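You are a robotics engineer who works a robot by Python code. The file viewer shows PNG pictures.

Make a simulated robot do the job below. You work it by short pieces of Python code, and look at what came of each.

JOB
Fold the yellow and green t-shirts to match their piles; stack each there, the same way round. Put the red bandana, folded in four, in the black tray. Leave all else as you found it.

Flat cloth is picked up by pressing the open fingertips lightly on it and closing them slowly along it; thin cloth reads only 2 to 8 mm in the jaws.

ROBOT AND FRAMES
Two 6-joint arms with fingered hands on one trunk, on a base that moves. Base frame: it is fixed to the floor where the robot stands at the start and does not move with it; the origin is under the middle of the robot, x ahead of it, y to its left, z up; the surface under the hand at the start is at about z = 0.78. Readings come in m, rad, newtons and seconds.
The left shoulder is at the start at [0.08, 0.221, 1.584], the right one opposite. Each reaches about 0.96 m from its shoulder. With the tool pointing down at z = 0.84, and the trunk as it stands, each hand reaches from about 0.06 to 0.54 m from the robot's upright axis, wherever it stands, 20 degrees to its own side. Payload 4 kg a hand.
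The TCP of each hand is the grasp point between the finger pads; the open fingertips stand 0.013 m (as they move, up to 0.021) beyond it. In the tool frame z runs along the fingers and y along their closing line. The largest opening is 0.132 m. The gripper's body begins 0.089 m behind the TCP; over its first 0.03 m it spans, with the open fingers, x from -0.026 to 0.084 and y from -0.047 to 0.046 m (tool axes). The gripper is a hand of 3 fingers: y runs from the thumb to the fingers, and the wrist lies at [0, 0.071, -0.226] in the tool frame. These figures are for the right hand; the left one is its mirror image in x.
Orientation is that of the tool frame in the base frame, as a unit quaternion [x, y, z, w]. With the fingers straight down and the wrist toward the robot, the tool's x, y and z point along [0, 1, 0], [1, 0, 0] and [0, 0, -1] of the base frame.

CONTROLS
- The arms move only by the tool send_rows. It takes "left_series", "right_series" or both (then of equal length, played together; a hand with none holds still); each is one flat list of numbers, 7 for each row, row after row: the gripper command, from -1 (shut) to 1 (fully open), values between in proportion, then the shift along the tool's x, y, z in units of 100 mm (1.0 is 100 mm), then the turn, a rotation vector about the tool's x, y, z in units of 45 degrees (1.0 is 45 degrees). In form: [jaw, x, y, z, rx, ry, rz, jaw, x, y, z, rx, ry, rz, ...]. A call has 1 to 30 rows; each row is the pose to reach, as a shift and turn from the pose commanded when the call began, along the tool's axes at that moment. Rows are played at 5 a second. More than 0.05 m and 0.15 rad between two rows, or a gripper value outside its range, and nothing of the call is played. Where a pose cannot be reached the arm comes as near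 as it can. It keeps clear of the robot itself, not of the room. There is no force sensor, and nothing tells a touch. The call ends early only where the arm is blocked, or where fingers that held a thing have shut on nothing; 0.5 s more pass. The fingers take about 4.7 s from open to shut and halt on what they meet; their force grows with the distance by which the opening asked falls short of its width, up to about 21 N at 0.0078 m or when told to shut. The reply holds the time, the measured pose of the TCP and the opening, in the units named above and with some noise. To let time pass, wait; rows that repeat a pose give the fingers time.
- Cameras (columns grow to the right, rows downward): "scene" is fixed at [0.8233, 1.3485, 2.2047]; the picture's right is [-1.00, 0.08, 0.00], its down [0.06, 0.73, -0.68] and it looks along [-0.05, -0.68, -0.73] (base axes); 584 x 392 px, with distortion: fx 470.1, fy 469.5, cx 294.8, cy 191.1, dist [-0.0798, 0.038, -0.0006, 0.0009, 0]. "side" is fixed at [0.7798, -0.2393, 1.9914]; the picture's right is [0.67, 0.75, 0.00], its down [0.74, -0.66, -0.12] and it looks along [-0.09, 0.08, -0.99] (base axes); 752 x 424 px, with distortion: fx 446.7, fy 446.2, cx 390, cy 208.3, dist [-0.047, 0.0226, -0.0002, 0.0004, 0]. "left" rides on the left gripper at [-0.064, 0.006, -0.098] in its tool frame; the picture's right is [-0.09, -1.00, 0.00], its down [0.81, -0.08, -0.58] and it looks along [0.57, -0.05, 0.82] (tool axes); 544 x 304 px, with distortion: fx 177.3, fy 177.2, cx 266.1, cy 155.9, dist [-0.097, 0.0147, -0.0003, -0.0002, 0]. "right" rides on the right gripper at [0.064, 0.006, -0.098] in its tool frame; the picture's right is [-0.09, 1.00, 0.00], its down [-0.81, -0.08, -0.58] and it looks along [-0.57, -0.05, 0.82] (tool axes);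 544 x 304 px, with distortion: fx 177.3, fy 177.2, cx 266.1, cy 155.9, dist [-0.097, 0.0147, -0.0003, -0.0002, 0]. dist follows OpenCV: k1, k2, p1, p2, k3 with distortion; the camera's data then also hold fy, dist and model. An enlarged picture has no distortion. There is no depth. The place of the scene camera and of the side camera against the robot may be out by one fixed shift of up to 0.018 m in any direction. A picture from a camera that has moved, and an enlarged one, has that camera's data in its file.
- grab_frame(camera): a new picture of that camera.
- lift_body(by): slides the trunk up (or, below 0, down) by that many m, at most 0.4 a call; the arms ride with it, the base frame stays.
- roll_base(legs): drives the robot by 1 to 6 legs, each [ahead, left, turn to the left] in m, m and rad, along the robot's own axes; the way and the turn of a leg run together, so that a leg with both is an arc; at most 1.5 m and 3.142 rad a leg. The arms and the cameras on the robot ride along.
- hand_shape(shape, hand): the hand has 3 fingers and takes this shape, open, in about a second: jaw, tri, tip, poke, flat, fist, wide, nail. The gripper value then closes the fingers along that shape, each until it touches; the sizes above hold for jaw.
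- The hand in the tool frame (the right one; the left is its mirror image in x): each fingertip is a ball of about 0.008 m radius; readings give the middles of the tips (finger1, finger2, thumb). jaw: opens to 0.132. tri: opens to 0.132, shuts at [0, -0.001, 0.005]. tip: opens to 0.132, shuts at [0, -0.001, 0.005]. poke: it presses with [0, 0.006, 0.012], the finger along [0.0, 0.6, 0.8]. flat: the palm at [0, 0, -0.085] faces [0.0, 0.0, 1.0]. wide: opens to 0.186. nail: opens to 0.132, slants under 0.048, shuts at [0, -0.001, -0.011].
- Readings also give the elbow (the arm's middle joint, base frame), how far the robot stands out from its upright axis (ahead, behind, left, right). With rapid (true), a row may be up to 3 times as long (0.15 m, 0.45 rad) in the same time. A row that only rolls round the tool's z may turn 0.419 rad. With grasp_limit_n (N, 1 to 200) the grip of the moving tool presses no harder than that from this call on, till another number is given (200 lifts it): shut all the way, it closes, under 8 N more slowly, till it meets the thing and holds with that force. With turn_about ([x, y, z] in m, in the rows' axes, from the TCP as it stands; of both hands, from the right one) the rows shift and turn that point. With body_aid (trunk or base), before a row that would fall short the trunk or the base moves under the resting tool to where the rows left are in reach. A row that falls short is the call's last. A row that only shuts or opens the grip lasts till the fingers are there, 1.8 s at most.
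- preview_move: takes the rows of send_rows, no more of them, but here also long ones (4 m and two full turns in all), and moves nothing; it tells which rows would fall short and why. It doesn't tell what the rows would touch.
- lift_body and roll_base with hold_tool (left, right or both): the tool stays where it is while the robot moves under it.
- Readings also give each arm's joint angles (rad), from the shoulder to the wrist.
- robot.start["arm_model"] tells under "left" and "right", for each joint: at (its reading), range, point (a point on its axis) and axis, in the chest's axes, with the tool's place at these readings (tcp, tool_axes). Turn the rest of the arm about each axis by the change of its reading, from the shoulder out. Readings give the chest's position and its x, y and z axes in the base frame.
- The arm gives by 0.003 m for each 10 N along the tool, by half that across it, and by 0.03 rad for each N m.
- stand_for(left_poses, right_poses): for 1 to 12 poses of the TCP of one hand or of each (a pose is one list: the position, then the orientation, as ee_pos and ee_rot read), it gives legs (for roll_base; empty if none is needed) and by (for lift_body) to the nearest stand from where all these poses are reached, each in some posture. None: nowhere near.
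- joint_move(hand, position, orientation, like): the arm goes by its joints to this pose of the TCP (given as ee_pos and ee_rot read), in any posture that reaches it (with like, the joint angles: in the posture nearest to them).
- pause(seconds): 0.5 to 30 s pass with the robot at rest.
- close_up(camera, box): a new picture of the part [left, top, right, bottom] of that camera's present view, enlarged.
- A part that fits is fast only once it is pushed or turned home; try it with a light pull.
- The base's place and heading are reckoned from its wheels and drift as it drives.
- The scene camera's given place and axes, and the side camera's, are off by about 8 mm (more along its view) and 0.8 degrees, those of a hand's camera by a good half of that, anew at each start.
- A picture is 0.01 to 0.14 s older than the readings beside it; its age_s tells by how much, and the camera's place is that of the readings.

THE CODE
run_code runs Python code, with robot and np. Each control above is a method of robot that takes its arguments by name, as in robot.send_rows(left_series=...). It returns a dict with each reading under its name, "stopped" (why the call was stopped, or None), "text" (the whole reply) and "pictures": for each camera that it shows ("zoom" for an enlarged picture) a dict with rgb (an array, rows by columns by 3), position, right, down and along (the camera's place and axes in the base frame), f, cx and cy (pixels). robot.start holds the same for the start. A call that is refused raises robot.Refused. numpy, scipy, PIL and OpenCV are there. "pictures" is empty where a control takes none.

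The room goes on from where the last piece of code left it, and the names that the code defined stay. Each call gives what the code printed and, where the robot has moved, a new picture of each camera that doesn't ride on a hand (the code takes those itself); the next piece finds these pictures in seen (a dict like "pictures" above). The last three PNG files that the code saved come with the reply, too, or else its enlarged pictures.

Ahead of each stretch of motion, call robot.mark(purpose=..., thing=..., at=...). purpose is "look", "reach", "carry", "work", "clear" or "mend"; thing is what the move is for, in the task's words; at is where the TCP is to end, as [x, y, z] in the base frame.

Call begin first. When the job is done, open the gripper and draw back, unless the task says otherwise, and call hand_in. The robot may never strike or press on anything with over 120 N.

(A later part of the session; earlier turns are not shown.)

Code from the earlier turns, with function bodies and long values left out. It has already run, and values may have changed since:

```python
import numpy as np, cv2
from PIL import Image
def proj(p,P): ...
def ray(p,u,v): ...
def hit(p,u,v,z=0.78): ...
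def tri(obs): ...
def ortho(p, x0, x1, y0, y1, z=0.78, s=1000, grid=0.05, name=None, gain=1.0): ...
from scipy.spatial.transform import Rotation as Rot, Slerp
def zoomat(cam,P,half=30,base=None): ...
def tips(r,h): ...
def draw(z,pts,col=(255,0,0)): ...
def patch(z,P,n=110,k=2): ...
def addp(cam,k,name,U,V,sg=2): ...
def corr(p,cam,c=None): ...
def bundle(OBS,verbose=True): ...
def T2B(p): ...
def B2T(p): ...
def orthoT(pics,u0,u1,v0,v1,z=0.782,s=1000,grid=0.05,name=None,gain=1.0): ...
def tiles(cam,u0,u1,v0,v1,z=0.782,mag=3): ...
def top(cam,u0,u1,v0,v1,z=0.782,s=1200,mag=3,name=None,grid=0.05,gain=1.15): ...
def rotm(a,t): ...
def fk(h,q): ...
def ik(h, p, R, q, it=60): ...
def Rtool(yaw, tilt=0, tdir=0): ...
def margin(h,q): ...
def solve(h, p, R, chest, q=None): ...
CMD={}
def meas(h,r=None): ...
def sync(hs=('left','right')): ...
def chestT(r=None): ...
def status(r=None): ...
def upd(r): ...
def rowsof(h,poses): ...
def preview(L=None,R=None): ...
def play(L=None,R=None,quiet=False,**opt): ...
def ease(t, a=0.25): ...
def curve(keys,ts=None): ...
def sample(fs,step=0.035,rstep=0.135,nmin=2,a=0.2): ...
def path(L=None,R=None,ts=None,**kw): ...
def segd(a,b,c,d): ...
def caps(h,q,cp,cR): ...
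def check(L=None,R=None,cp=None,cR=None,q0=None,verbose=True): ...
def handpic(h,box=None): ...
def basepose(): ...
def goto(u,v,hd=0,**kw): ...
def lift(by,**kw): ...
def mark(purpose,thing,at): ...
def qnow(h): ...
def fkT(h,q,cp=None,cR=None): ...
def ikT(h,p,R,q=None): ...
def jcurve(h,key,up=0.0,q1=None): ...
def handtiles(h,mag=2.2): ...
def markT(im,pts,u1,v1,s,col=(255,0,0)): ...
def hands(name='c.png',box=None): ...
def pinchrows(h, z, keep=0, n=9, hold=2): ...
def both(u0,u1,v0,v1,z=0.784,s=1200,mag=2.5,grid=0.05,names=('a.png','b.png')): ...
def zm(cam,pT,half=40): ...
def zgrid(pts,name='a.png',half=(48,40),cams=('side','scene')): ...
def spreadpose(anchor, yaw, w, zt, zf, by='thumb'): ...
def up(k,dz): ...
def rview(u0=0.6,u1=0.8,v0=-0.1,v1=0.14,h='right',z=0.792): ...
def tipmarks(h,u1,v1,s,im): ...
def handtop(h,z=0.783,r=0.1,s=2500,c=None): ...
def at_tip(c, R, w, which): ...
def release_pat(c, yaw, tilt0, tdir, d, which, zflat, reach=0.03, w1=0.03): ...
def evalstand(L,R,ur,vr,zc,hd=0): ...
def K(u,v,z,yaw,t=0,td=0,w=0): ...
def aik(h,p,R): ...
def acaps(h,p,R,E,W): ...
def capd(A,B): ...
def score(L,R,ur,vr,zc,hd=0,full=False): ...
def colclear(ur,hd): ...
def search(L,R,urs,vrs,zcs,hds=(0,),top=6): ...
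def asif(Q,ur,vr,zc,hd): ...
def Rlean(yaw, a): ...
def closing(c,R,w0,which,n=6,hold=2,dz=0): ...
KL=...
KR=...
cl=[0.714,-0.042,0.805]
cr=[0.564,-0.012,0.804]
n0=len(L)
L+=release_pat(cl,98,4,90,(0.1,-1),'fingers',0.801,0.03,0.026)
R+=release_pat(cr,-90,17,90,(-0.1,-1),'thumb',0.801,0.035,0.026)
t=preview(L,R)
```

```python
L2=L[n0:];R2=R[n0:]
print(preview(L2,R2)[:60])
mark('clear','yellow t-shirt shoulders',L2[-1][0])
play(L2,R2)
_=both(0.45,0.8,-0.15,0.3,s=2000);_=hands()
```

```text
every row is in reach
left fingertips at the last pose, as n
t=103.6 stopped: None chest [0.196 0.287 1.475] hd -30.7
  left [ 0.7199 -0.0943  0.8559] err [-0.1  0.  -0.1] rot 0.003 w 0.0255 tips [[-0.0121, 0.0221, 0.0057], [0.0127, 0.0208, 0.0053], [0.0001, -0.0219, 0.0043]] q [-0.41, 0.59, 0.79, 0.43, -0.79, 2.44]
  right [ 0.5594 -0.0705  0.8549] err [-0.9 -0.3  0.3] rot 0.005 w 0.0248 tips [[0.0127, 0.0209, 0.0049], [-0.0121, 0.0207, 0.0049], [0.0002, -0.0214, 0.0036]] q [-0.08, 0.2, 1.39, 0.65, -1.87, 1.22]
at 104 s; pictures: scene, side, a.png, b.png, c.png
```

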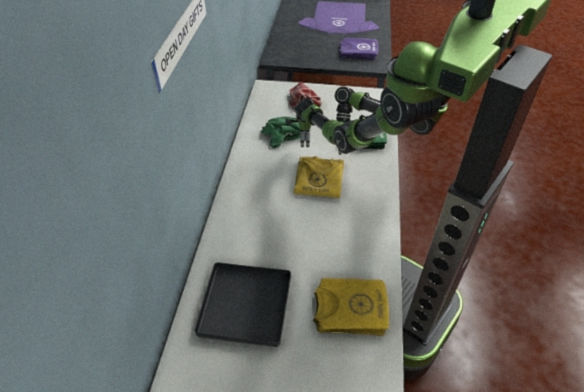

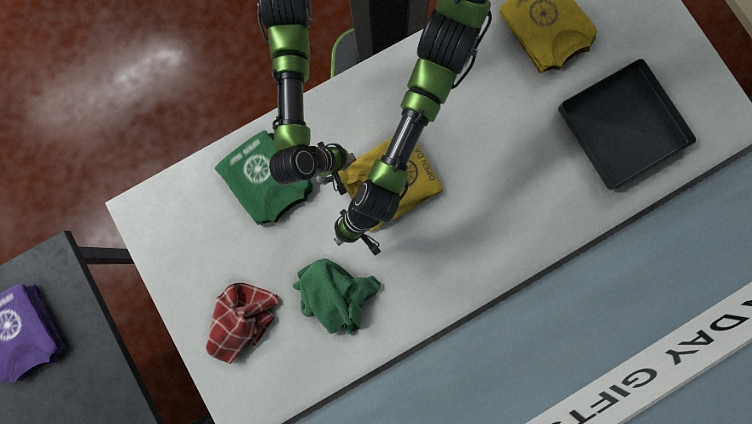

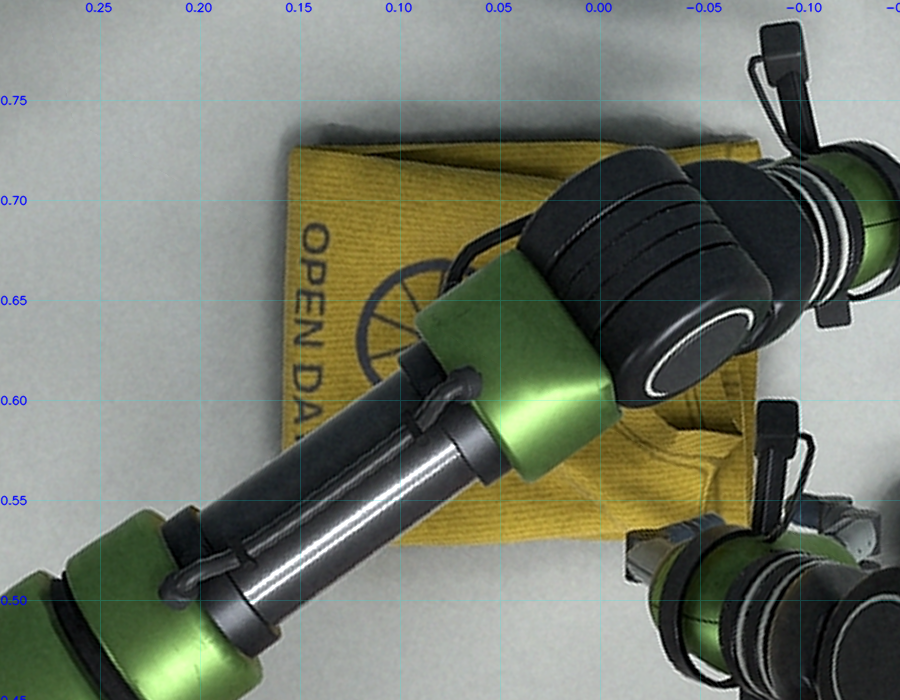

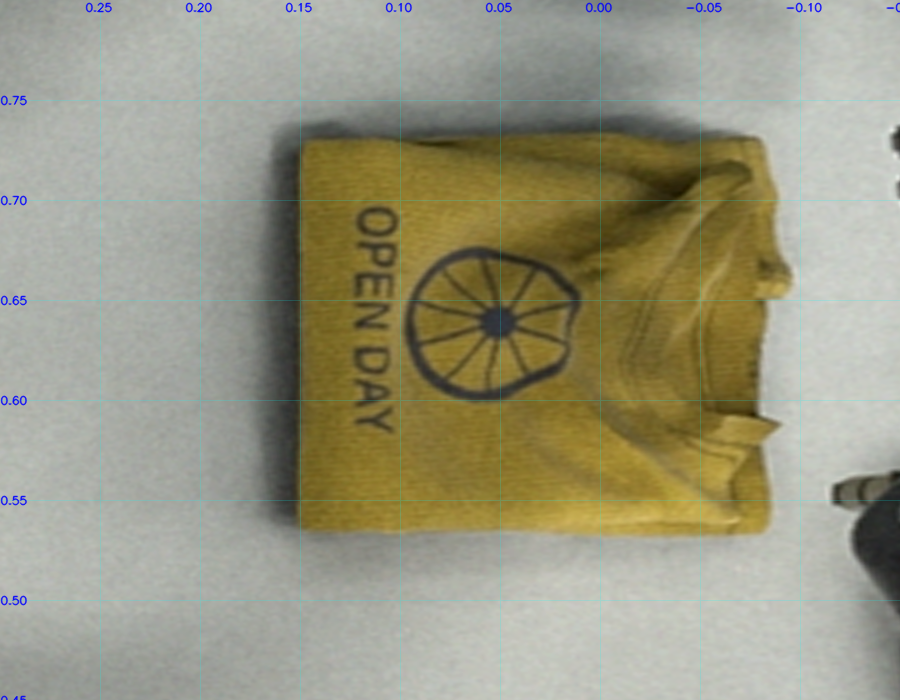

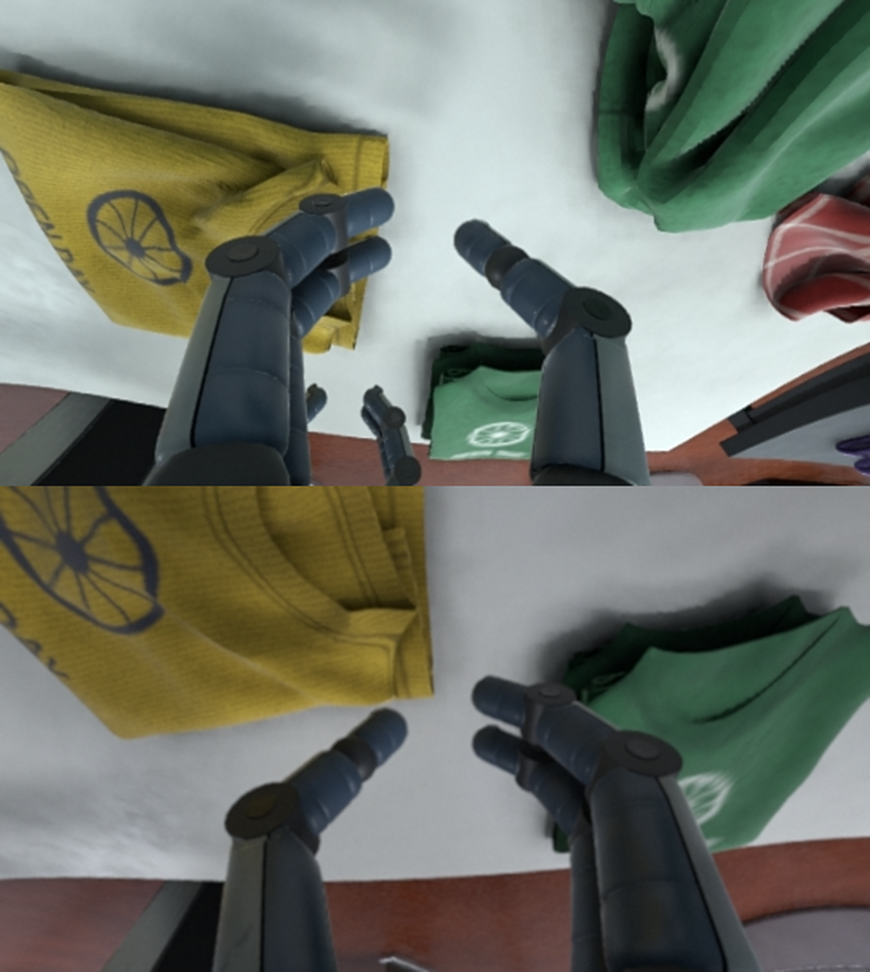

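```python
mark('reach','folded yellow t-shirt',[0.708,0.147,0.845])
L,R=path([([0.712,0.05,0.865],Rlean(92,-5),0.036),([0.708,0.150,0.845],Rlean(86,-10),0.042)],[([0.557,0.06,0.865],Rlean(-87,6),0.036),([0.553,0.150,0.845],Rlean(-87,12),0.042)],ts=[0,1.4,2.4],step=0.04)
check(L,R);t=preview(L,R);print(t[:100])
if 'short' not in t:
    play(L,R)
    Image.fromarray(np.hstack([handtop('left',0.792),handtop('right',0.792)])).save('c.png')
    _=both(0.45,0.8,-0.15,0.3,s=2000,z=0.795)
def pair(c,ang,s,z,half,yl,yr,tilt,w=0):
    a=np.radians(ang);d=np.array([np.cos(a),np.sin(a)]);n=np.array([-d[1],d[0]]);m=np.array(c)+s*d
    return K(*(m+half*n),z,yl,tilt,ang,w),K(*(m-half*n),z,yr,tilt,ang,w)
for yl,yr in[(168,5),(178,5)]:
    ks=[pair((0.465,0.655),4.5,s,z,0.0775,yl,yr,t) for s,z,t in[(0.14,1.07,30),(0.09,1.02,30),(0,0.93,32),(-0.1,0.83,35),(-0.15,0.86,35)]]
    res=search([k[0] for k in ks],[k[1] for k in ks],[-0.15,-0.08,0,0.07,0.14],np.arange(0.25,0.7,0.07),[1.475,1.53,1.58],[-15,0,15,30],top=5)
```

```text
n 8 {'left': 'err 0.0001 marg 0.58@(0, 5) dq 0.21', 'right': 'err 0.0001 marg 0.15@(0, 4) dq 0.11'} arms 0.017 zmin 0.922 umax 0.806
every row is in reach
left fingertips at the last pose, as now bent (base frame): [[0.74, 0.015, 0.8
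t=106.5 stopped: None chest [0.196 0.288 1.475] hd -30.7
  left [0.7078 0.1493 0.8447] err [-0.2 -0.7 -0.3] rot 0.003 w 0.0403 tips [[-0.0126, 0.029, 0.0061], [0.0119, 0.0289, 0.0044], [0.0, -0.03, 0.0035]] q [0.04, 0.01, 1.54, 0.83, -1.24, 1.83]
  right [0.5525 0.1496 0.8453] err [-0.5 -0.4  0.3] rot 0.006 w 0.0396 tips [[0.0124, 0.0285, 0.0053], [-0.012, 0.0287, 0.0046], [-0.0002, -0.0303, 0.0056]] q [-0.7, 0.07, 1.54, 0.49, -1.56, 1.7]
[0.076, 0.218, 0.02, -0.08, 0.32, 1.58, 30.0]
[0.076, 0.163, 0.02, -0.08, 0.25, 1.475, 30.0]
[0.076, 0.146, 0.02, -0.15, 0.32, 1.475, 30.0]
[0.076, 0.139, 0.02, -0.08, 0.46, 1.58, 15.0]
[0.076, 0.135, 0.02, -0.08, 0.39, 1.58, 30.0]
[0.076, 0.1, 0.02, -0.15, 0.6, 1.53, 0.0]
[0.076, 0.231, 0.02, -0.08, 0.32, 1.58, 30.0]
[0.076, 0.176, 0.02, 0.07, 0.25, 1.58, 30.0]
[0.076, 0.17, 0.02, -0.15, 0.67, 1.58, 0.0]
[0.076, 0.164, 0.02, -0.08, 0.6, 1.58, 0.0]
at 107 s; pictures: scene, side, c.png, a.png, b.png
```

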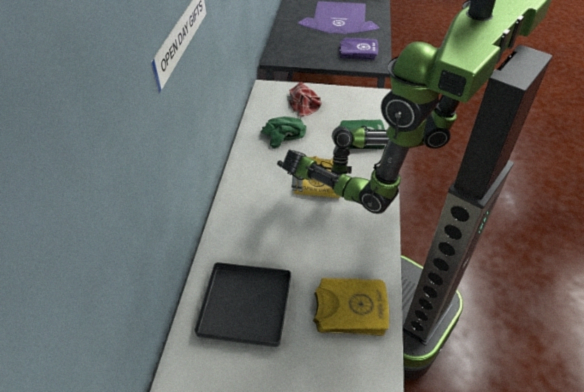

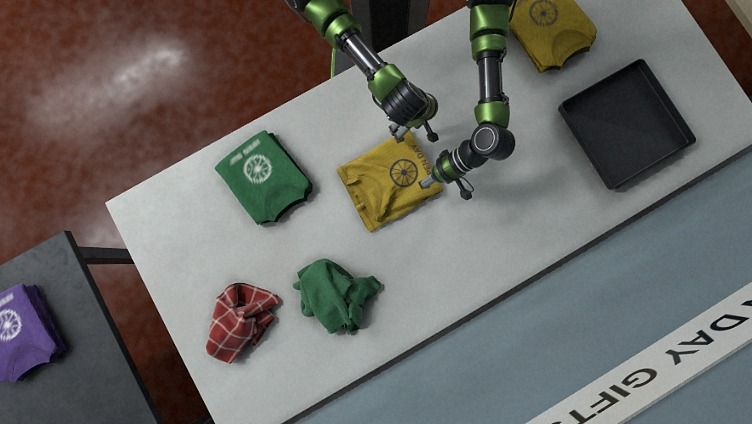

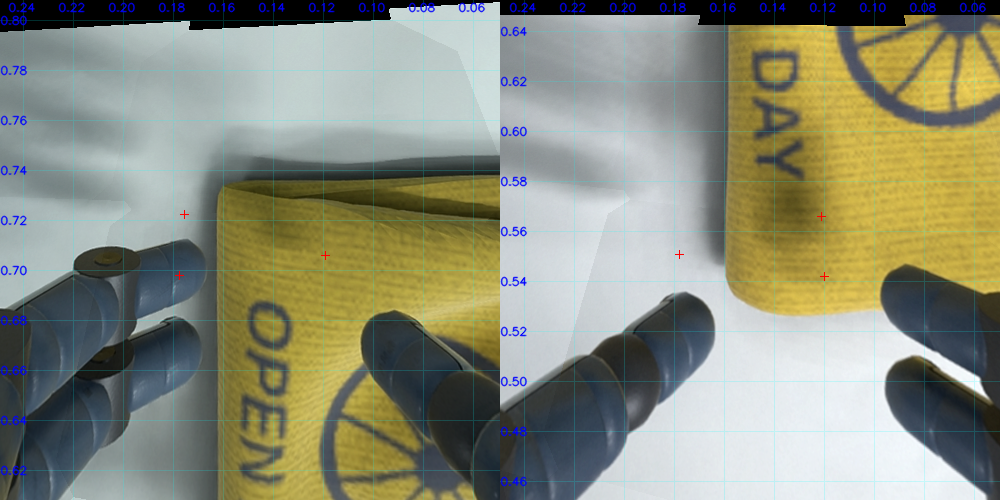

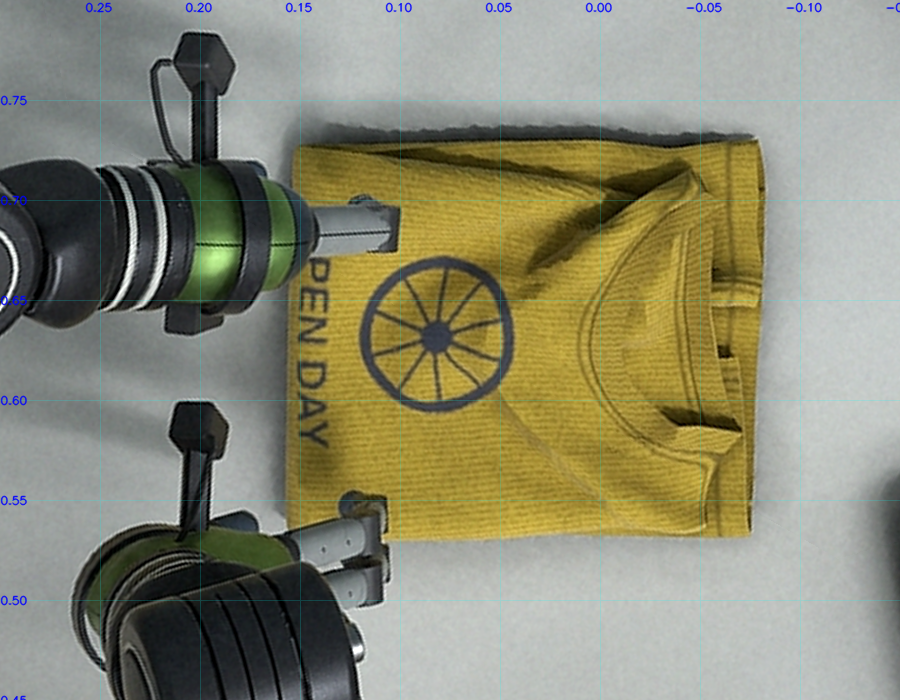

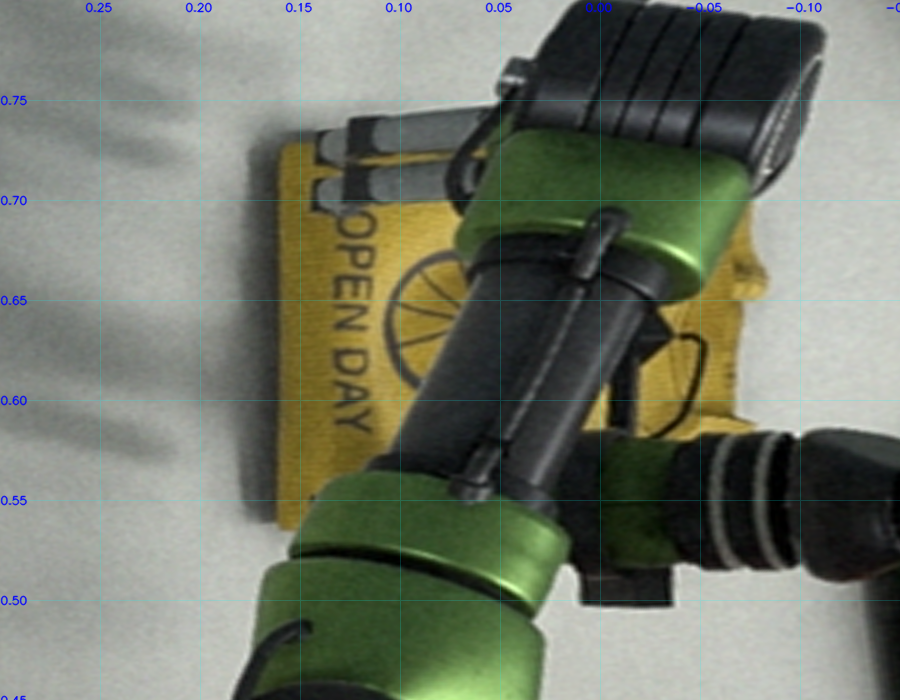

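```python
def landing(c,ang,half,yl,yr,keys): 
    ks=[pair(c,ang,s,z,half,yl,yr,t) for s,z,t in keys];return [k[0] for k in ks],[k[1] for k in ks]
for yl,st in[(172,(-0.08,0.32,1.58,30)),(172,(-0.08,0.46,1.58,15)),(172,(-0.1,0.55,1.58,0)),(172,(-0.1,0.45,1.58,0))]:
    A,B=landing((0.465,0.655),4.5,0.0775,yl,5,[(0.14,1.07,30),(0.09,1.02,30),(0,0.93,30),(-0.1,0.83,30),(-0.15,0.86,30)])
    print(st)
    for r in score(A,B,*st,full=True): print('  ',r)
```

```text
(-0.08, 0.32, 1.58, 30)
   [(0.3, [-0.19, 0.61, 0.88, 0.92, -0.49, 2.02]), (0.27, [-0.21, 0.74, 0.86, 0.1, -1.74, 0.65]), 0.02]
   [(0.35, [-0.16, 0.46, 0.98, 1.02, -0.48, 1.9]), (0.31, [-0.26, 0.6, 0.96, 0.11, -1.69, 0.7]), 0.02]
   [(0.36, [-0.11, 0.26, 1.0, 1.37, -0.46, 1.5]), (0.35, [-0.37, 0.42, 0.98, 0.12, -1.53, 0.8]), 0.02]
   [(0.26, [-0.01, 0.16, 0.81, 1.87, -0.57, 0.88]), (0.25, [-0.53, 0.35, 0.78, 0.15, -1.23, 0.91]), 0.02]
   [(0.4, [0.05, -0.05, 1.16, 1.59, -0.6, 1.17]), (0.4, [-0.63, 0.2, 1.09, 0.15, -1.38, 1.03]), 0.02]
(-0.08, 0.46, 1.58, 15)
   [(0.34, [-0.16, 0.3, 1.37, 0.35, -0.49, 2.66]), (0.18, [-0.29, 0.64, 1.03, 0.08, -1.83, 0.48]), 0.02]
   [(0.3, [-0.16, 0.17, 1.41, 0.43, -0.4, 2.57]), (0.23, [-0.34, 0.5, 1.13, 0.08, -1.78, 0.52]), 0.02]
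   [(0.12, [-0.15, -0.03, 1.37, 0.89, -0.22, 2.08]), (0.39, [-0.43, 0.29, 1.18, 0.1, -1.62, 0.6]), 0.02]
   [(0.16, [-0.14, -0.15, 1.16, 2.38, -0.26, 0.56]), (0.39, [-0.57, 0.15, 1.06, 0.12, -1.35, 0.71]), 0.02]
   [(0.12, [-0.13, -0.33, 1.41, 2.11, -0.22, 0.83]), (0.38, [-0.67, 0.01, 1.32, 0.13, -1.46, 0.82]), 0.02]
(-0.1, 0.55, 1.58, 0)
   [(-0.01, [-0.06, 0.18, 1.53, 0.01, -0.5, 3.01]), (0.23, [-0.41, 0.8, 0.75, 0.05, -1.71, 0.33]), 0.02]
   [(-0.05, [-0.08, 0.05, 1.55, -0.03, -0.39, 3.06]), (0.3, [-0.44, 0.62, 0.93, 0.06, -1.71, 0.35]), 0.02]
   [(0.05, [-0.13, -0.14, 1.48, -0.38, -0.15, -2.87]), (0.39, [-0.5, 0.37, 1.06, 0.07, -1.59, 0.41]), 0.02]
   [(0.15, [-0.22, -0.24, 1.24, -2.54, -0.25, -0.65]), (0.36, [-0.6, 0.2, 1.0, 0.08, -1.35, 0.49]), 0.02]
   [(0.16, [-0.31, -0.41, 1.47, -2.13, -0.26, -1.03]), (0.4, [-0.66, 0.03, 1.3, 0.09, -1.49, 0.56]), 0.02]
(-0.1, 0.45, 1.58, 0)
   [(0.4, [0.16, 0.2, 1.51, 0.42, -0.55, 2.58]), (-0.08, [-0.54, 1.04, 0.3, 0.07, -1.5, 0.45]), 0.02]
   [(0.35, [0.17, 0.06, 1.53, 0.53, -0.45, 2.46]), (0.05, [-0.58, 0.91, 0.38, 0.08, -1.45, 0.48]), 0.02]
   [(0.19, [0.19, -0.13, 1.47, 1.04, -0.29, 1.91]), (0.2, [-0.66, 0.6, 0.69, 0.09, -1.44, 0.55]), 0.02]
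   [(0.14, [0.25, -0.24, 1.24, 2.13, -0.35, 0.75]), (0.15, [-0.77, 0.46, 0.59, 0.12, -1.2, 0.63]), 0.02]
   [(-0.05, [0.3, -0.41, 1.47, 1.91, -0.36, 0.96]), (0.38, [-0.84, 0.24, 1.04, 0.12, -1.41, 0.73]), 0.02]
at 107 s; pictures: none, as the robot has not moved
```

```python
def landing(c,ang,half,yl,yr,keys):
    a=np.radians(ang);d=np.array([np.cos(a),np.sin(a)]);n=np.array([-d[1],d[0]]);A=[];B=[]
    for s,z,tl,tr in keys:
        m=np.array(c)+s*d;A.append(K(*(m+half*n),z,yl,tl,ang));B.append(K(*(m-half*n),z,yr,tr,ang))
    return A,B
A,B=landing((0.465,0.655),4.5,0.0785,176,7,[(0.14,1.07,12,25),(0.09,1.02,12,25),(0,0.93,15,25),(-0.1,0.83,18,22),(-0.15,0.86,18,22)])
res=search(A,B,[-0.12,-0.06,0,0.06],np.arange(0.25,0.55,0.05),[1.53,1.58],[10,20,30],top=40) if 0 else None
for st in[(-0.06,0.36,1.58,20),(-0.06,0.40,1.58,15),(-0.03,0.33,1.58,25)]: print(st,score(A,B,*st))
RL,RR=Rlean(86,-10),Rlean(-87,12)
cl=[0.709,0.120,0.7975];cr=[0.554,0.118,0.7985]
L,R=path([at_tip(cl,RL,0.042,'thumb')],[at_tip(cr,RR,0.042,'fingers')],step=0.013,a=0.4)
for Q in(L,R): p,Rm,w=Q[-1];print(p,p+Rm@[0,0.029,0.005],p+Rm@[0,-0.03,0.0036])
play(L,R)
mark('work','pinch folded yellow t-shirt',[0.709,0.128,0.80])
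play(closing(cl,RL,0.042,'thumb',n=8,dz=0.0),closing(cr,RR,0.042,'fingers',n=8,dz=0.0))
mark('carry','folded yellow t-shirt',[0.36,0.725,0.83])
L,R=path([(CMD['left'][0]+[0,-0.005,0.045],RL,0)],[(CMD['right'][0]+[0,-0.005,0.045],RR,0)],step=0.013)
play(L,R)
_=hands()
zgrid([[0.63,0.1,0.82]],half=(60,45))
```

```text
(-0.06, 0.36, 1.58, 20) (0.19303267909469796, 0.021964178311787857)
(-0.06, 0.4, 1.58, 15) (0.10203572884152218, 0.021964178311787912)
(-0.03, 0.33, 1.58, 25) (0.1564285040733553, 0.021964178311787912)
[0.71107016 0.14960467 0.79592269] [0.7130018  0.1772284  0.78596285] [0.70896565 0.1195088  0.79758682]
[0.55246102 0.14736554 0.7973613 ] [0.554  0.118  0.7985] [0.55096442 0.1759223  0.78760262]
t=108.5 stopped: None chest [0.194 0.29  1.475] hd -30.6
  left [0.7112 0.1497 0.7986] err [0.1 0.1 2.7] rot 0.005 w 0.0417 tips [[-0.0124, 0.0276, 0.0051], [0.0113, 0.0276, 0.0048], [0.0, -0.03, 0.0035]] q [0.05, 0.05, 1.36, 0.87, -1.14, 1.71]
  right [0.5527 0.1477 0.8001] err [0.2 0.4 2.7] rot 0.003 w 0.0406 tips [[0.0124, 0.0285, 0.0053], [-0.012, 0.0287, 0.0046], [0.0002, -0.0286, 0.0036]] q [-0.7, 0.09, 1.39, 0.49, -1.44, 1.62]
t=111.0 stopped: None chest [0.196 0.289 1.475] hd -30.7
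  left [0.7096 0.1294 0.8002] err [-0.1 -0.6  0.8] rot 0.003 w 0.0139 tips [[-0.0122, 0.0122, 0.0038], [0.0117, 0.012, 0.0046], [-0.0005, -0.0082, 0.001]] q [0.0, 0.07, 1.34, 0.87, -1.11, 1.75]
  right [0.5532 0.1274 0.8022] err [-0.3 -0.4  0.7] rot 0.006 w 0.0138 tips [[0.0117, 0.0117, 0.0045], [-0.012, 0.0103, 0.0038], [0.0, -0.0089, 0.0013]] q [-0.65, 0.08, 1.41, 0.49, -1.46, 1.59]
t=112.6 stopped: None chest [0.196 0.288 1.475] hd -30.7
  left [0.7094 0.1245 0.8445] err [-0.3 -0.4  0.1] rot 0.003 w 0.0138 tips [[-0.0122, 0.0122, 0.0038], [0.0127, 0.0107, 0.0048], [-0.0005, -0.0082, 0.001]] q [-0.01, 0.05, 1.5, 0.82, -1.19, 1.87]
  right [0.5532 0.1224 0.8469] err [-0.2 -0.4  0.4] rot 0.006 w 0.0129 tips [[0.0117, 0.0117, 0.0045], [-0.012, 0.0103, 0.0038], [0.0, -0.0089, 0.0013]] q [-0.64, 0.06, 1.56, 0.48, -1.59, 1.65]
at 113 s; pictures: scene, side, c.png, a.png
```

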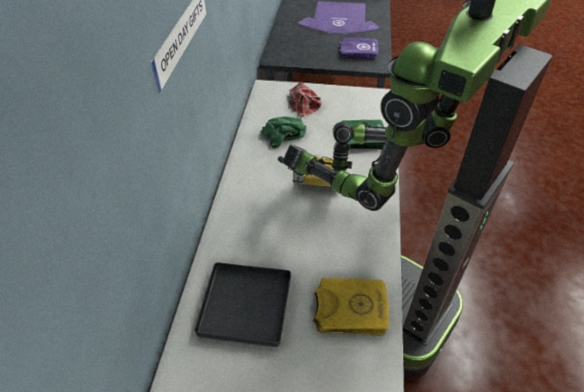

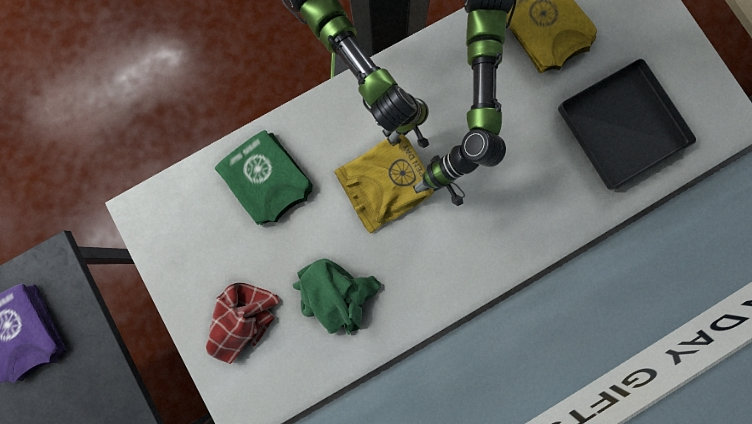

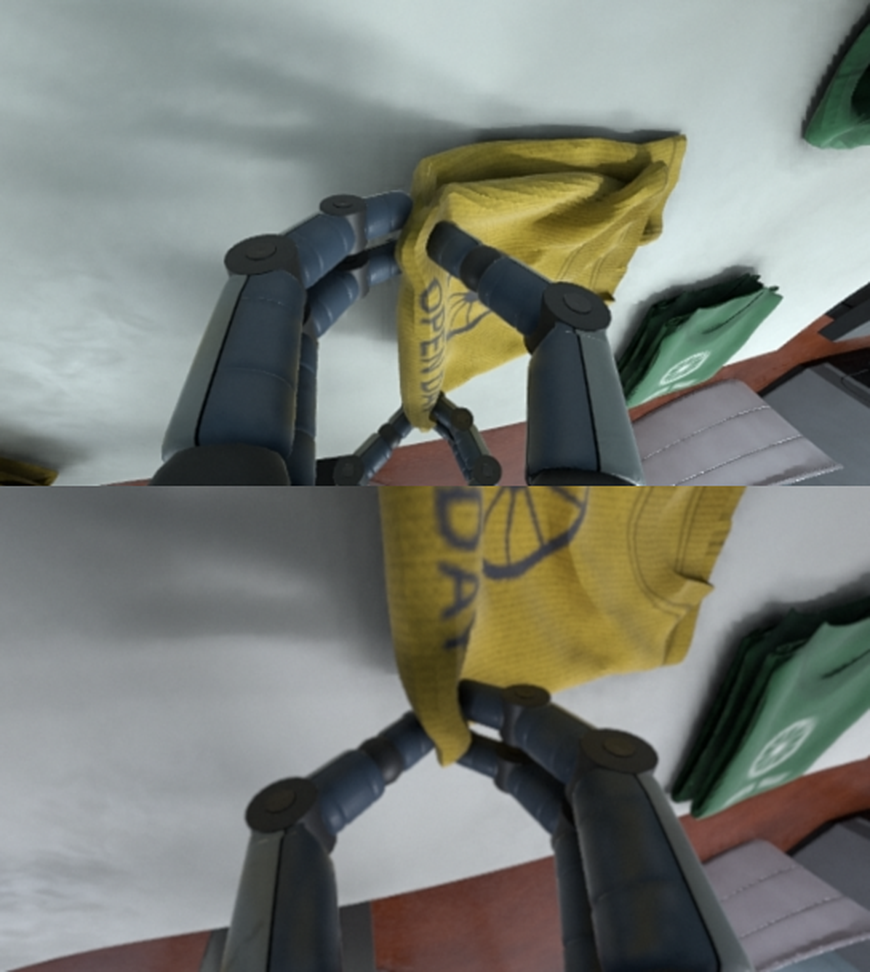

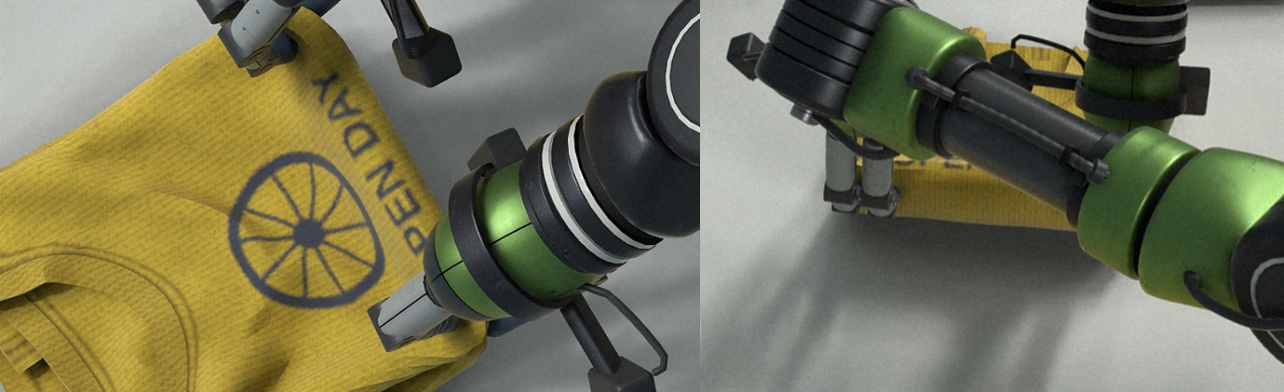

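```python
wl=wr=0
lift(0.103);CMD['left'][2]=CMD['right'][2]=0
ST=(-0.06,0.36,1.578,20)
A1=asif(A[:1],*ST)[0];B1=asif(B[:1],*ST)[0]
def pairpath(A1,B1,ts_rot=(0,1),zfast=1.0,**kw):
    a0,b0=CMD['left'],CMD['right']
    m0=(a0[0]+b0[0])/2;m1=(A1[0]+B1[0])/2;d0=a0[0]-b0[0];d1=A1[0]-B1[0]
    an0=np.arctan2(d0[1],d0[0]);an1=an0+(np.arctan2(d1[1],d1[0])-an0+np.pi)%(2*np.pi)-np.pi
    sl=[Slerp([0,1],Rot.from_matrix([x[1],y[1]])) for x,y in((a0,A1),(b0,B1))]
    def mk(i):
        def f(t):
            t=float(np.clip(t,0,1));s=np.clip((t-ts_rot[0])/(ts_rot[1]-ts_rot[0]),0,1);s=s*s*(3-2*s) if ts_rot!=(0,1) else s
            m=m0+(m1-m0)*s;m[2]=m0[2]+(m1[2]-m0[2])*(1-(1-t)**zfast);an=an0+(an1-an0)*s
            r=np.hypot(*d0[:2])*(1-s)+np.hypot(*d1[:2])*s;d=np.array([r*np.cos(an),r*np.sin(an),d0[2]*(1-s)+d1[2]*s])
            return m+(0.5-i)*d,sl[i](s).as_matrix(),0
        return f
    return sample([mk(0),mk(1)],**kw)
L,R=pairpath(A1,B1,ts_rot=(0.15,1),zfast=2.5,step=0.028)
check(L,R);t=preview(L,R);print(t[:200]);print(A1[0],B1[0])
if 'short' not in t:
    play(L,R)
    zgrid([(L[-1][0]+R[-1][0])/2-[0,0,0.11]],half=(100,60))
    _=hands()
```

```text
t=114.7 stopped: None chest [0.196 0.288 1.578] hd -30.7
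  left [0.7098 0.1241 0.9464] err [0. 0. 0.] rot 0.000 w 0.0138 tips [[-0.0122, 0.0122, 0.0038], [0.0127, 0.0107, 0.0048], [-0.0005, -0.0082, 0.001]] q [-0.01, 0.05, 1.49, 0.82, -1.19, 1.86]
  right [0.5538 0.1226 0.9493] err [0. 0. 0.] rot 0.000 w 0.0129 tips [[0.0117, 0.0117, 0.0045], [-0.012, 0.0103, 0.0038], [0.0, -0.0089, 0.0013]] q [-0.64, 0.06, 1.56, 0.48, -1.59, 1.65]
n 26 {'left': 'err 0.0002 marg 0.31@(24, 5) dq 0.05', 'right': 'err 0.0002 marg 0.03@(14, 4) dq 0.10'} arms 0.019 zmin 1.026 umax 0.962
every row is in reach
left fingertips at the last pose, as now bent (base frame): [[0.896, -0.15, 1.065], [0.875, -0.16, 1.065], [0.893, -0.173, 1.072]]
right fingertips at the last pose, as now bent 
[0.90507497 0.02371703 1.0703    ] [ 0.7917864 -0.0849784  1.0703   ]
t=120.9 stopped: None chest [0.198 0.287 1.578] hd -30.7
  left [0.9042 0.0242 1.0712] err [-0.9  0.5  0.9] rot 0.003 w 0.0133 tips [[-0.0117, 0.0115, 0.0041], [0.0127, 0.0107, 0.0048], [-0.0005, -0.0082, 0.001]] q [-0.08, 0.5, 1.22, 0.33, -0.86, 2.69]
  right [ 0.7912 -0.0844  1.0708] err [-0.5  0.5  0.5] rot 0.005 w 0.0122 tips [[0.0118, 0.0105, 0.0045], [-0.0123, 0.0099, 0.0027], [0.0, -0.0089, 0.0013]] q [-0.35, 0.75, 0.86, 0.13, -1.83, 0.6]
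at 121 s; pictures: scene, side, a.png, c.png
```

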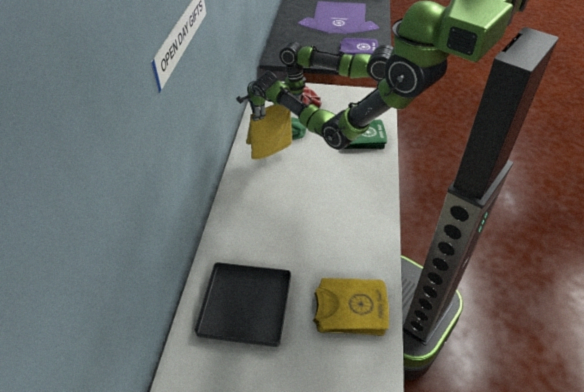

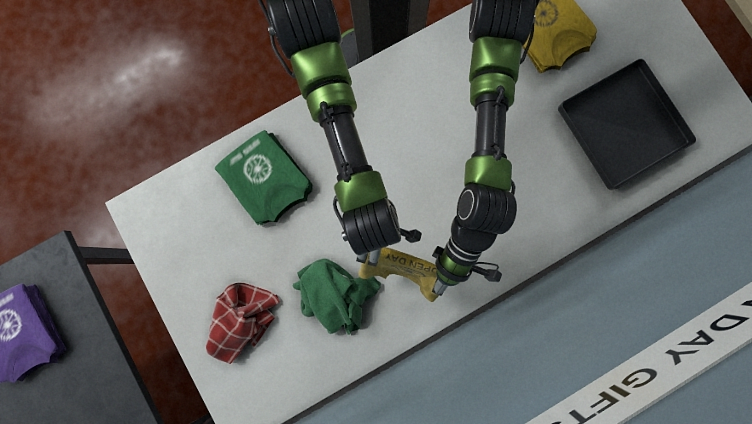

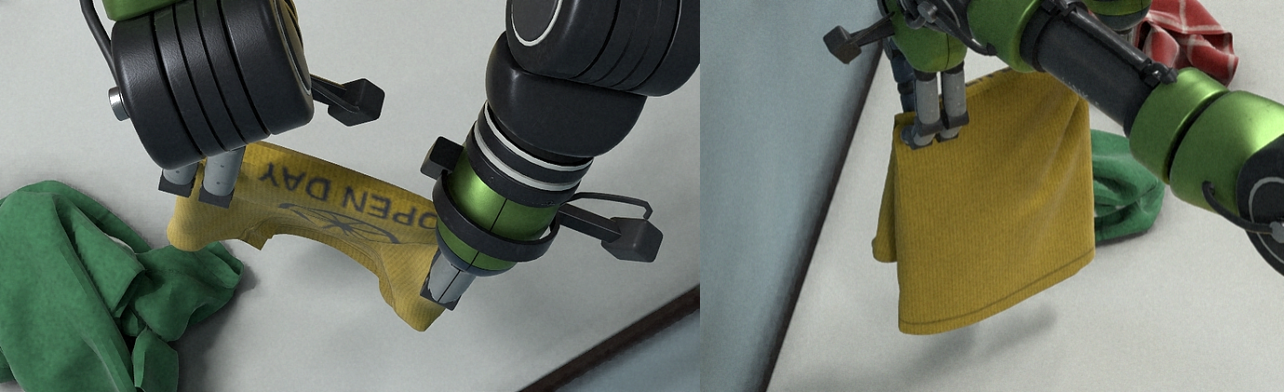

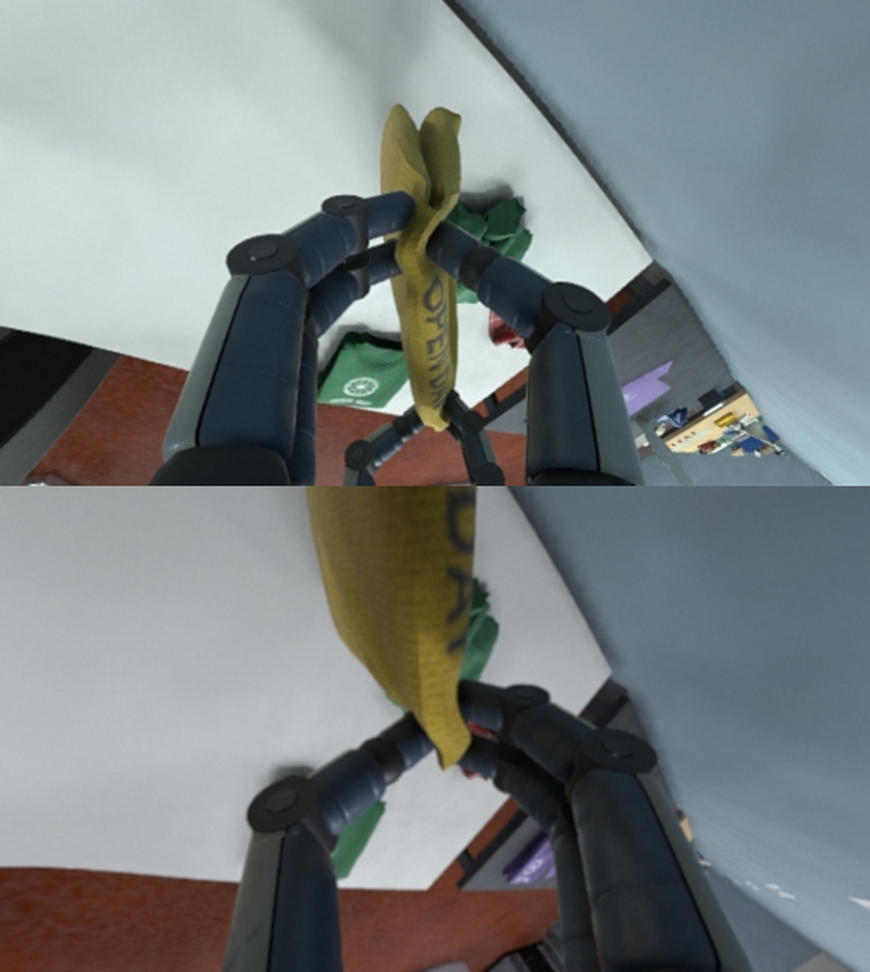

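```python
def sweep(u,v,hd,n=8):
    u0,v0,h0=basepose();th=np.radians(hd)-h0;A0=Rot.from_euler('z',h0).as_matrix()[:2,:2]
    d=A0.T@[u-u0,v-v0]
    Vf=lambda th:np.array([[np.sin(th),-(1-np.cos(th))],[1-np.cos(th),np.sin(th)]])/th if abs(th)>1e-5 else np.eye(2)
    tw=np.linalg.solve(Vf(th),d);cp,cR=chestT()
    pts={h:np.array([x for c in caps(h,qnow(h),cp,cR)[2:] for x in c[:2]]) for h in CMD}
    for t in np.linspace(0,1,n+1):
        b=np.array([u0,v0])+A0@Vf(th*t)@(tw*t);Rr=Rot.from_euler('z',th*t).as_matrix()[:2,:2]
        o={h:(b+(pts[h][:,:2]-[u0,v0])@Rr.T) for h in CMD}
        print(b.round(3),'col %.3f'%colclear(b[0],np.degrees(h0+th*t)),{h:(o[h][3].round(3).tolist(),round(float(o[h][:,0].max()),3)) for h in o})
sweep(-0.06,0.36,20)
```

```text
[0.191 0.29 ] col 0.093 {'left': ([0.902, 0.027], 0.94), 'right': ([0.789, -0.081], 0.81)}
[0.164 0.31 ] col 0.136 {'left': ([0.9, 0.128], 0.931), 'right': ([0.8, 0.007], 0.812)}
[0.135 0.328] col 0.181 {'left': ([0.887, 0.228], 0.911), 'right': ([0.801, 0.097], 0.804)}
[0.105 0.342] col 0.227 {'left': ([0.863, 0.326], 0.879), 'right': ([0.792, 0.186], 0.792)}
[0.073 0.353] col 0.274 {'left': ([0.828, 0.42], 0.837), 'right': ([0.773, 0.274], 0.773)}
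[0.04 0.36] col 0.317 {'left': ([0.783, 0.51], 0.784), 'right': ([0.745, 0.359], 0.745)}
[0.007 0.364] col 0.336 {'left': ([0.729, 0.595], 0.729), 'right': ([0.707, 0.44], 0.707)}
[-0.027  0.364] col 0.354 {'left': ([0.665, 0.673], 0.665), 'right': ([0.661, 0.517], 0.661)}
[-0.06  0.36] col 0.371 {'left': ([0.594, 0.744], 0.594), 'right': ([0.607, 0.588], 0.607)}
at 121 s; pictures: none, as the robot has not moved
```

```python
mark('carry','folded yellow t-shirt',[0.594,0.744,1.07])
goto(-0.06,0.36,20);CMD['left'][2]=CMD['right'][2]=0
zgrid([[0.58,0.66,0.93]],half=(110,75))
a=handtop('left',0.815,0.17,1500,c=[0.48,0.66]);b=handtop('right',0.815,0.17,1500,c=[0.48,0.66])
Image.fromarray(np.hstack([a,b])).save('b.png');_=hands()
```

```text
base [-0.0542  0.3623  0.3144]
t=123.9 stopped: None chest [-0.047  0.363  1.578] hd 18.0
  left [0.6173 0.7184 1.0702] err [0. 0. 0.] rot 0.000 w 0.0129 tips [[-0.0117, 0.0115, 0.0041], [0.0127, 0.0107, 0.0048], [-0.0004, -0.0077, -0.0012]] q [-0.08, 0.5, 1.22, 0.33, -0.86, 2.69]
  right [0.624  0.5619 1.069 ] err [0. 0. 0.] rot 0.000 w 0.0111 tips [[0.0118, 0.0105, 0.0045], [-0.0121, 0.009, 0.0026], [0.0, -0.0089, 0.0013]] q [-0.35, 0.76, 0.85, 0.13, -1.83, 0.6]
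at 126 s; pictures: scene, side, a.png, b.png, c.png
```

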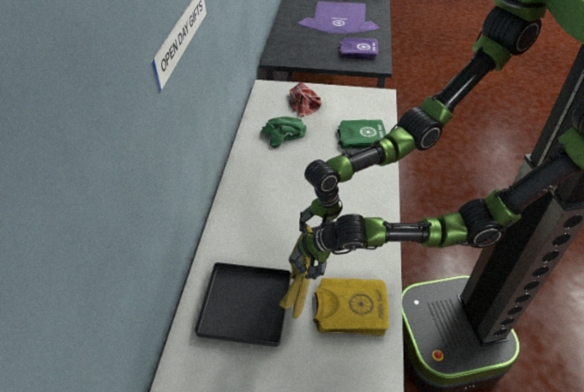

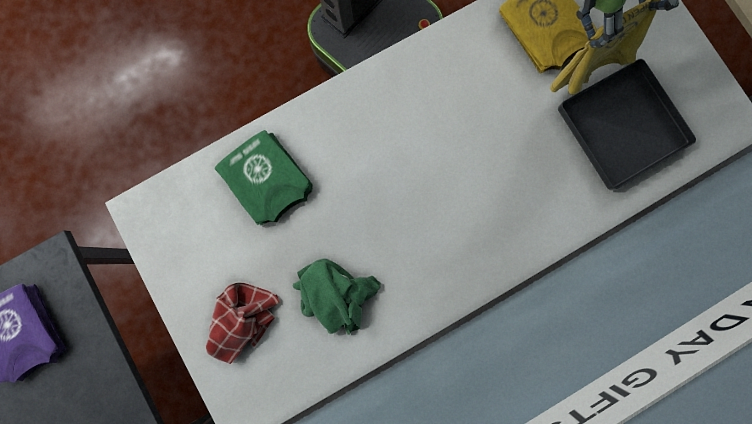

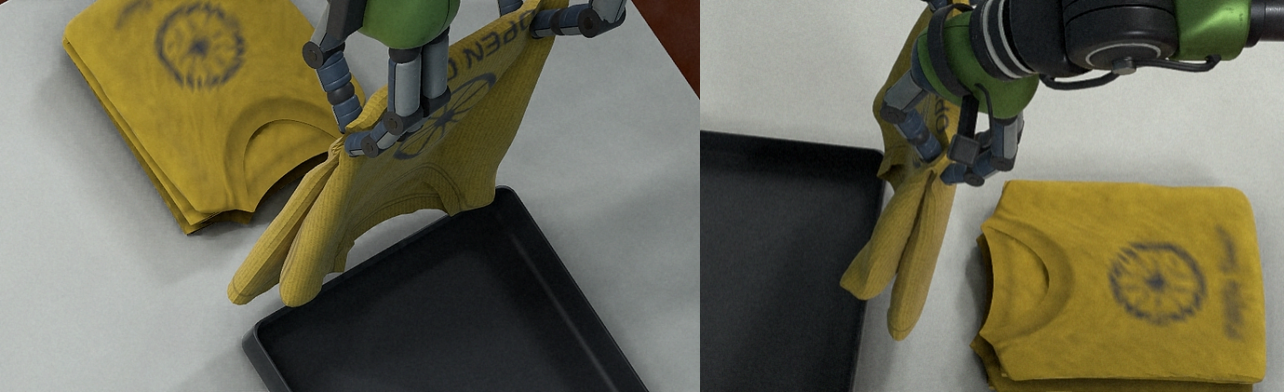

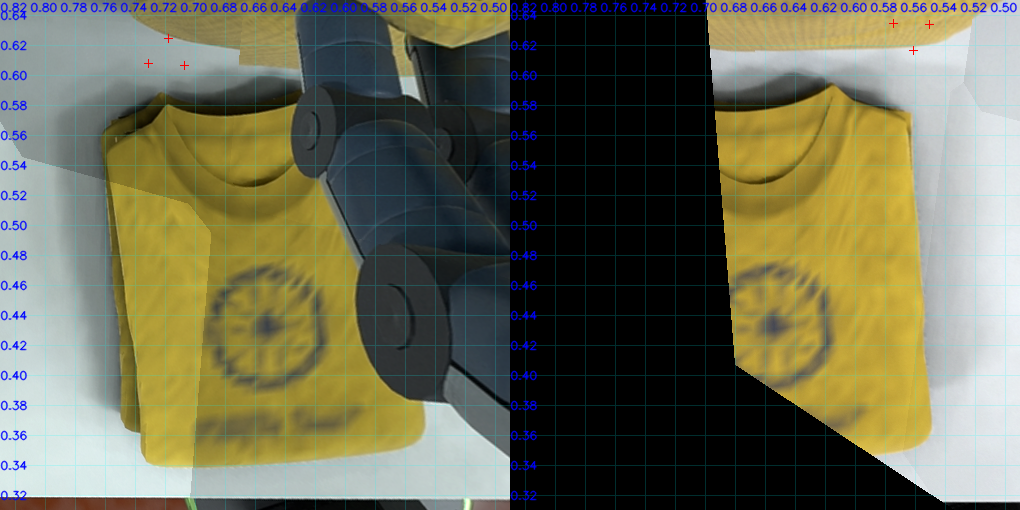

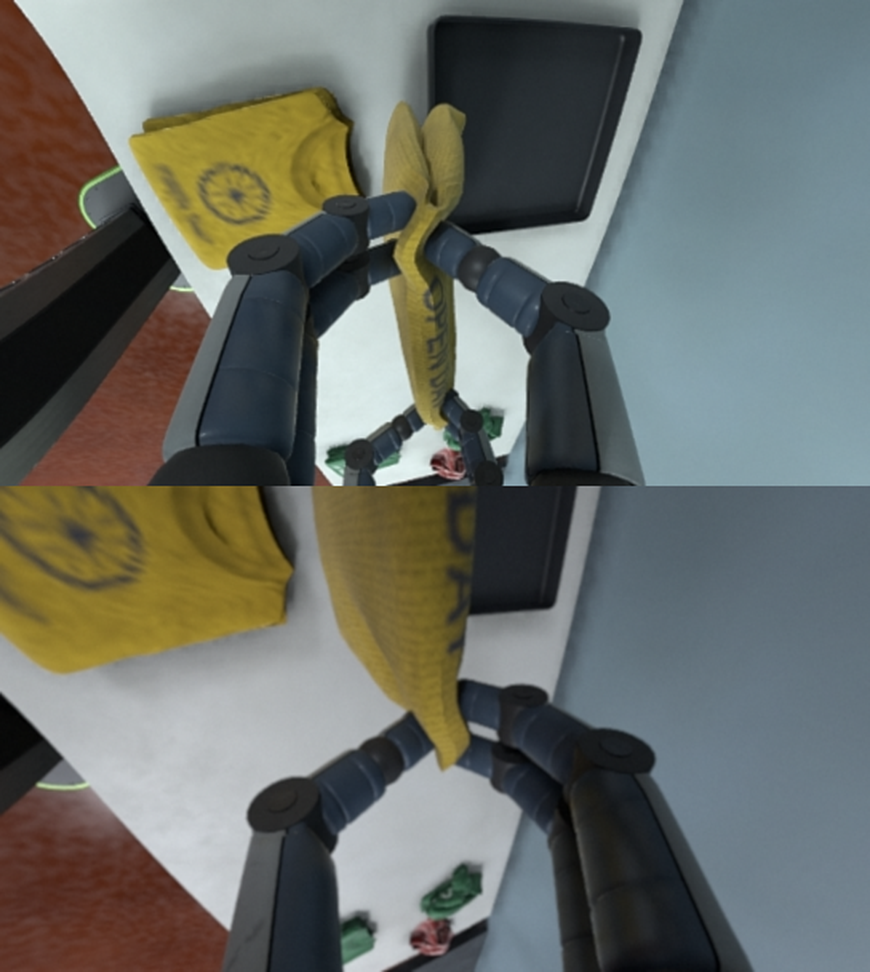

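```python
zs=zm('side',[0.58,0.66,0.93],110);zc_=zm('scene',[0.58,0.66,0.93],75)
def rayT(p,u,v): return B2T(p['position']),B2T(ray(p,u,v))
def onv(p,u,v,vv): o,d=rayT(p,u,v);return o+d*(vv-o[1])/d[1]
k=752/700
lp=handpic('left');rp=handpic('right')
print('hem R',onv(zs,238*k,303*k,0.54),'collar R',onv(zs,300*k,305*k,0.545))
print('hem L',onv(zc_,200,338,0.74),'collar L',onv(zc_,165,298,0.735))
Xh,e=tri([(zc_,200,338),(lp,401/1.6,102/1.6)]);print(B2T(Xh),e)
Xh,e=tri([(zc_,163,298),(lp,448/1.6,106/1.6)]);print(B2T(Xh),e)
```

```text
hem R [0.66122178 0.54       0.84443565] collar R [0.69738626 0.545      0.91694111]
hem L [0.64611241 0.74       0.81829342] collar L [0.67583965 0.735      0.86934346]
[0.64451111 0.7426877  0.8228421 ] [0.0012587927142712044, 0.0012587927142712993]
[0.676839   0.74593808 0.89017894] [0.0016718119894328152, 0.00167181198943278]
at 126 s; pictures: 423_zoom.png, 424_zoom.png
```

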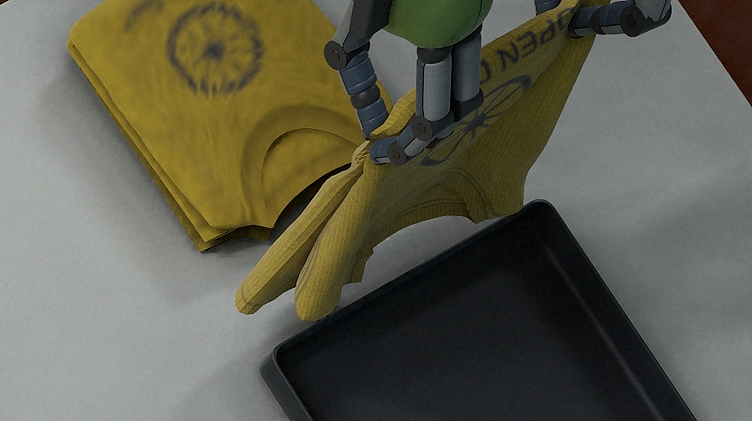

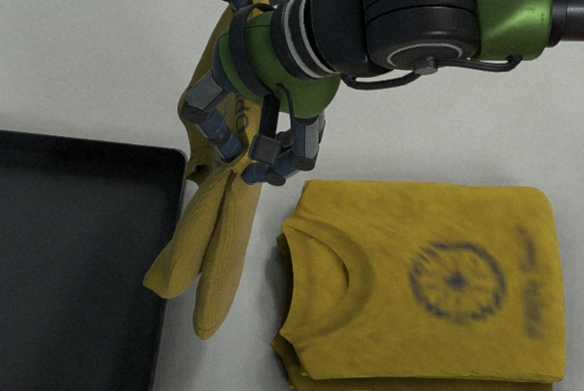

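```python
PC,PA=(0.465,0.653),4.5
A,B=landing(PC,PA,0.0785,174,7,[(0.105,1.068,12,25),(0.080,1.045,12,25),(0.025,0.992,13,25),(-0.032,0.933,15,25)])
L,R=path(A,B,step=0.016)
check(L,R);t=preview(L,R);print(t[:200])
mark('carry','folded yellow t-shirt',[0.374,0.725,0.835])
if 'short' not in t:
    play(L,R)
    zgrid([[0.50,0.66,0.86]],half=(100,60))
    a=handtop('left',0.82,0.17,1500,c=[0.48,0.66]);b=handtop('right',0.82,0.17,1500,c=[0.48,0.66])
    Image.fromarray(np.hstack([a,b])).save('b.png');_=hands()
```

```text
n 23 {'left': 'err 0.0002 marg 0.32@(0, 5) dq 0.05', 'right': 'err 0.0002 marg 0.11@(6, 4) dq 0.05'} arms 0.020 zmin 1.000 umax 0.653
every row is in reach
left fingertips at the last pose, as now bent (base frame): [[0.563, 0.639, 0.928], [0.555, 0.617, 0.926], [0.575, 0.622, 0.936]]
right fingertips at the last pose, as now bent (
t=131.7 stopped: None chest [-0.052  0.363  1.578] hd 18.0
  left [0.4255 0.7292 0.9342] err [-1.5  0.5  1.2] rot 0.005 w 0.0131 tips [[-0.0117, 0.0115, 0.0041], [0.0127, 0.0107, 0.0048], [-0.0004, -0.0077, -0.0012]] q [0.06, -0.02, 1.5, 0.6, -0.66, 2.33]
  right [0.4373 0.5725 0.9339] err [-1.9  0.3  0.9] rot 0.005 w 0.0111 tips [[0.0118, 0.0105, 0.0045], [-0.0121, 0.009, 0.0026], [0.0, -0.0089, 0.0013]] q [-0.58, 0.36, 1.11, 0.17, -1.67, 0.79]
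at 132 s; pictures: scene, side, a.png, b.png, c.png
```

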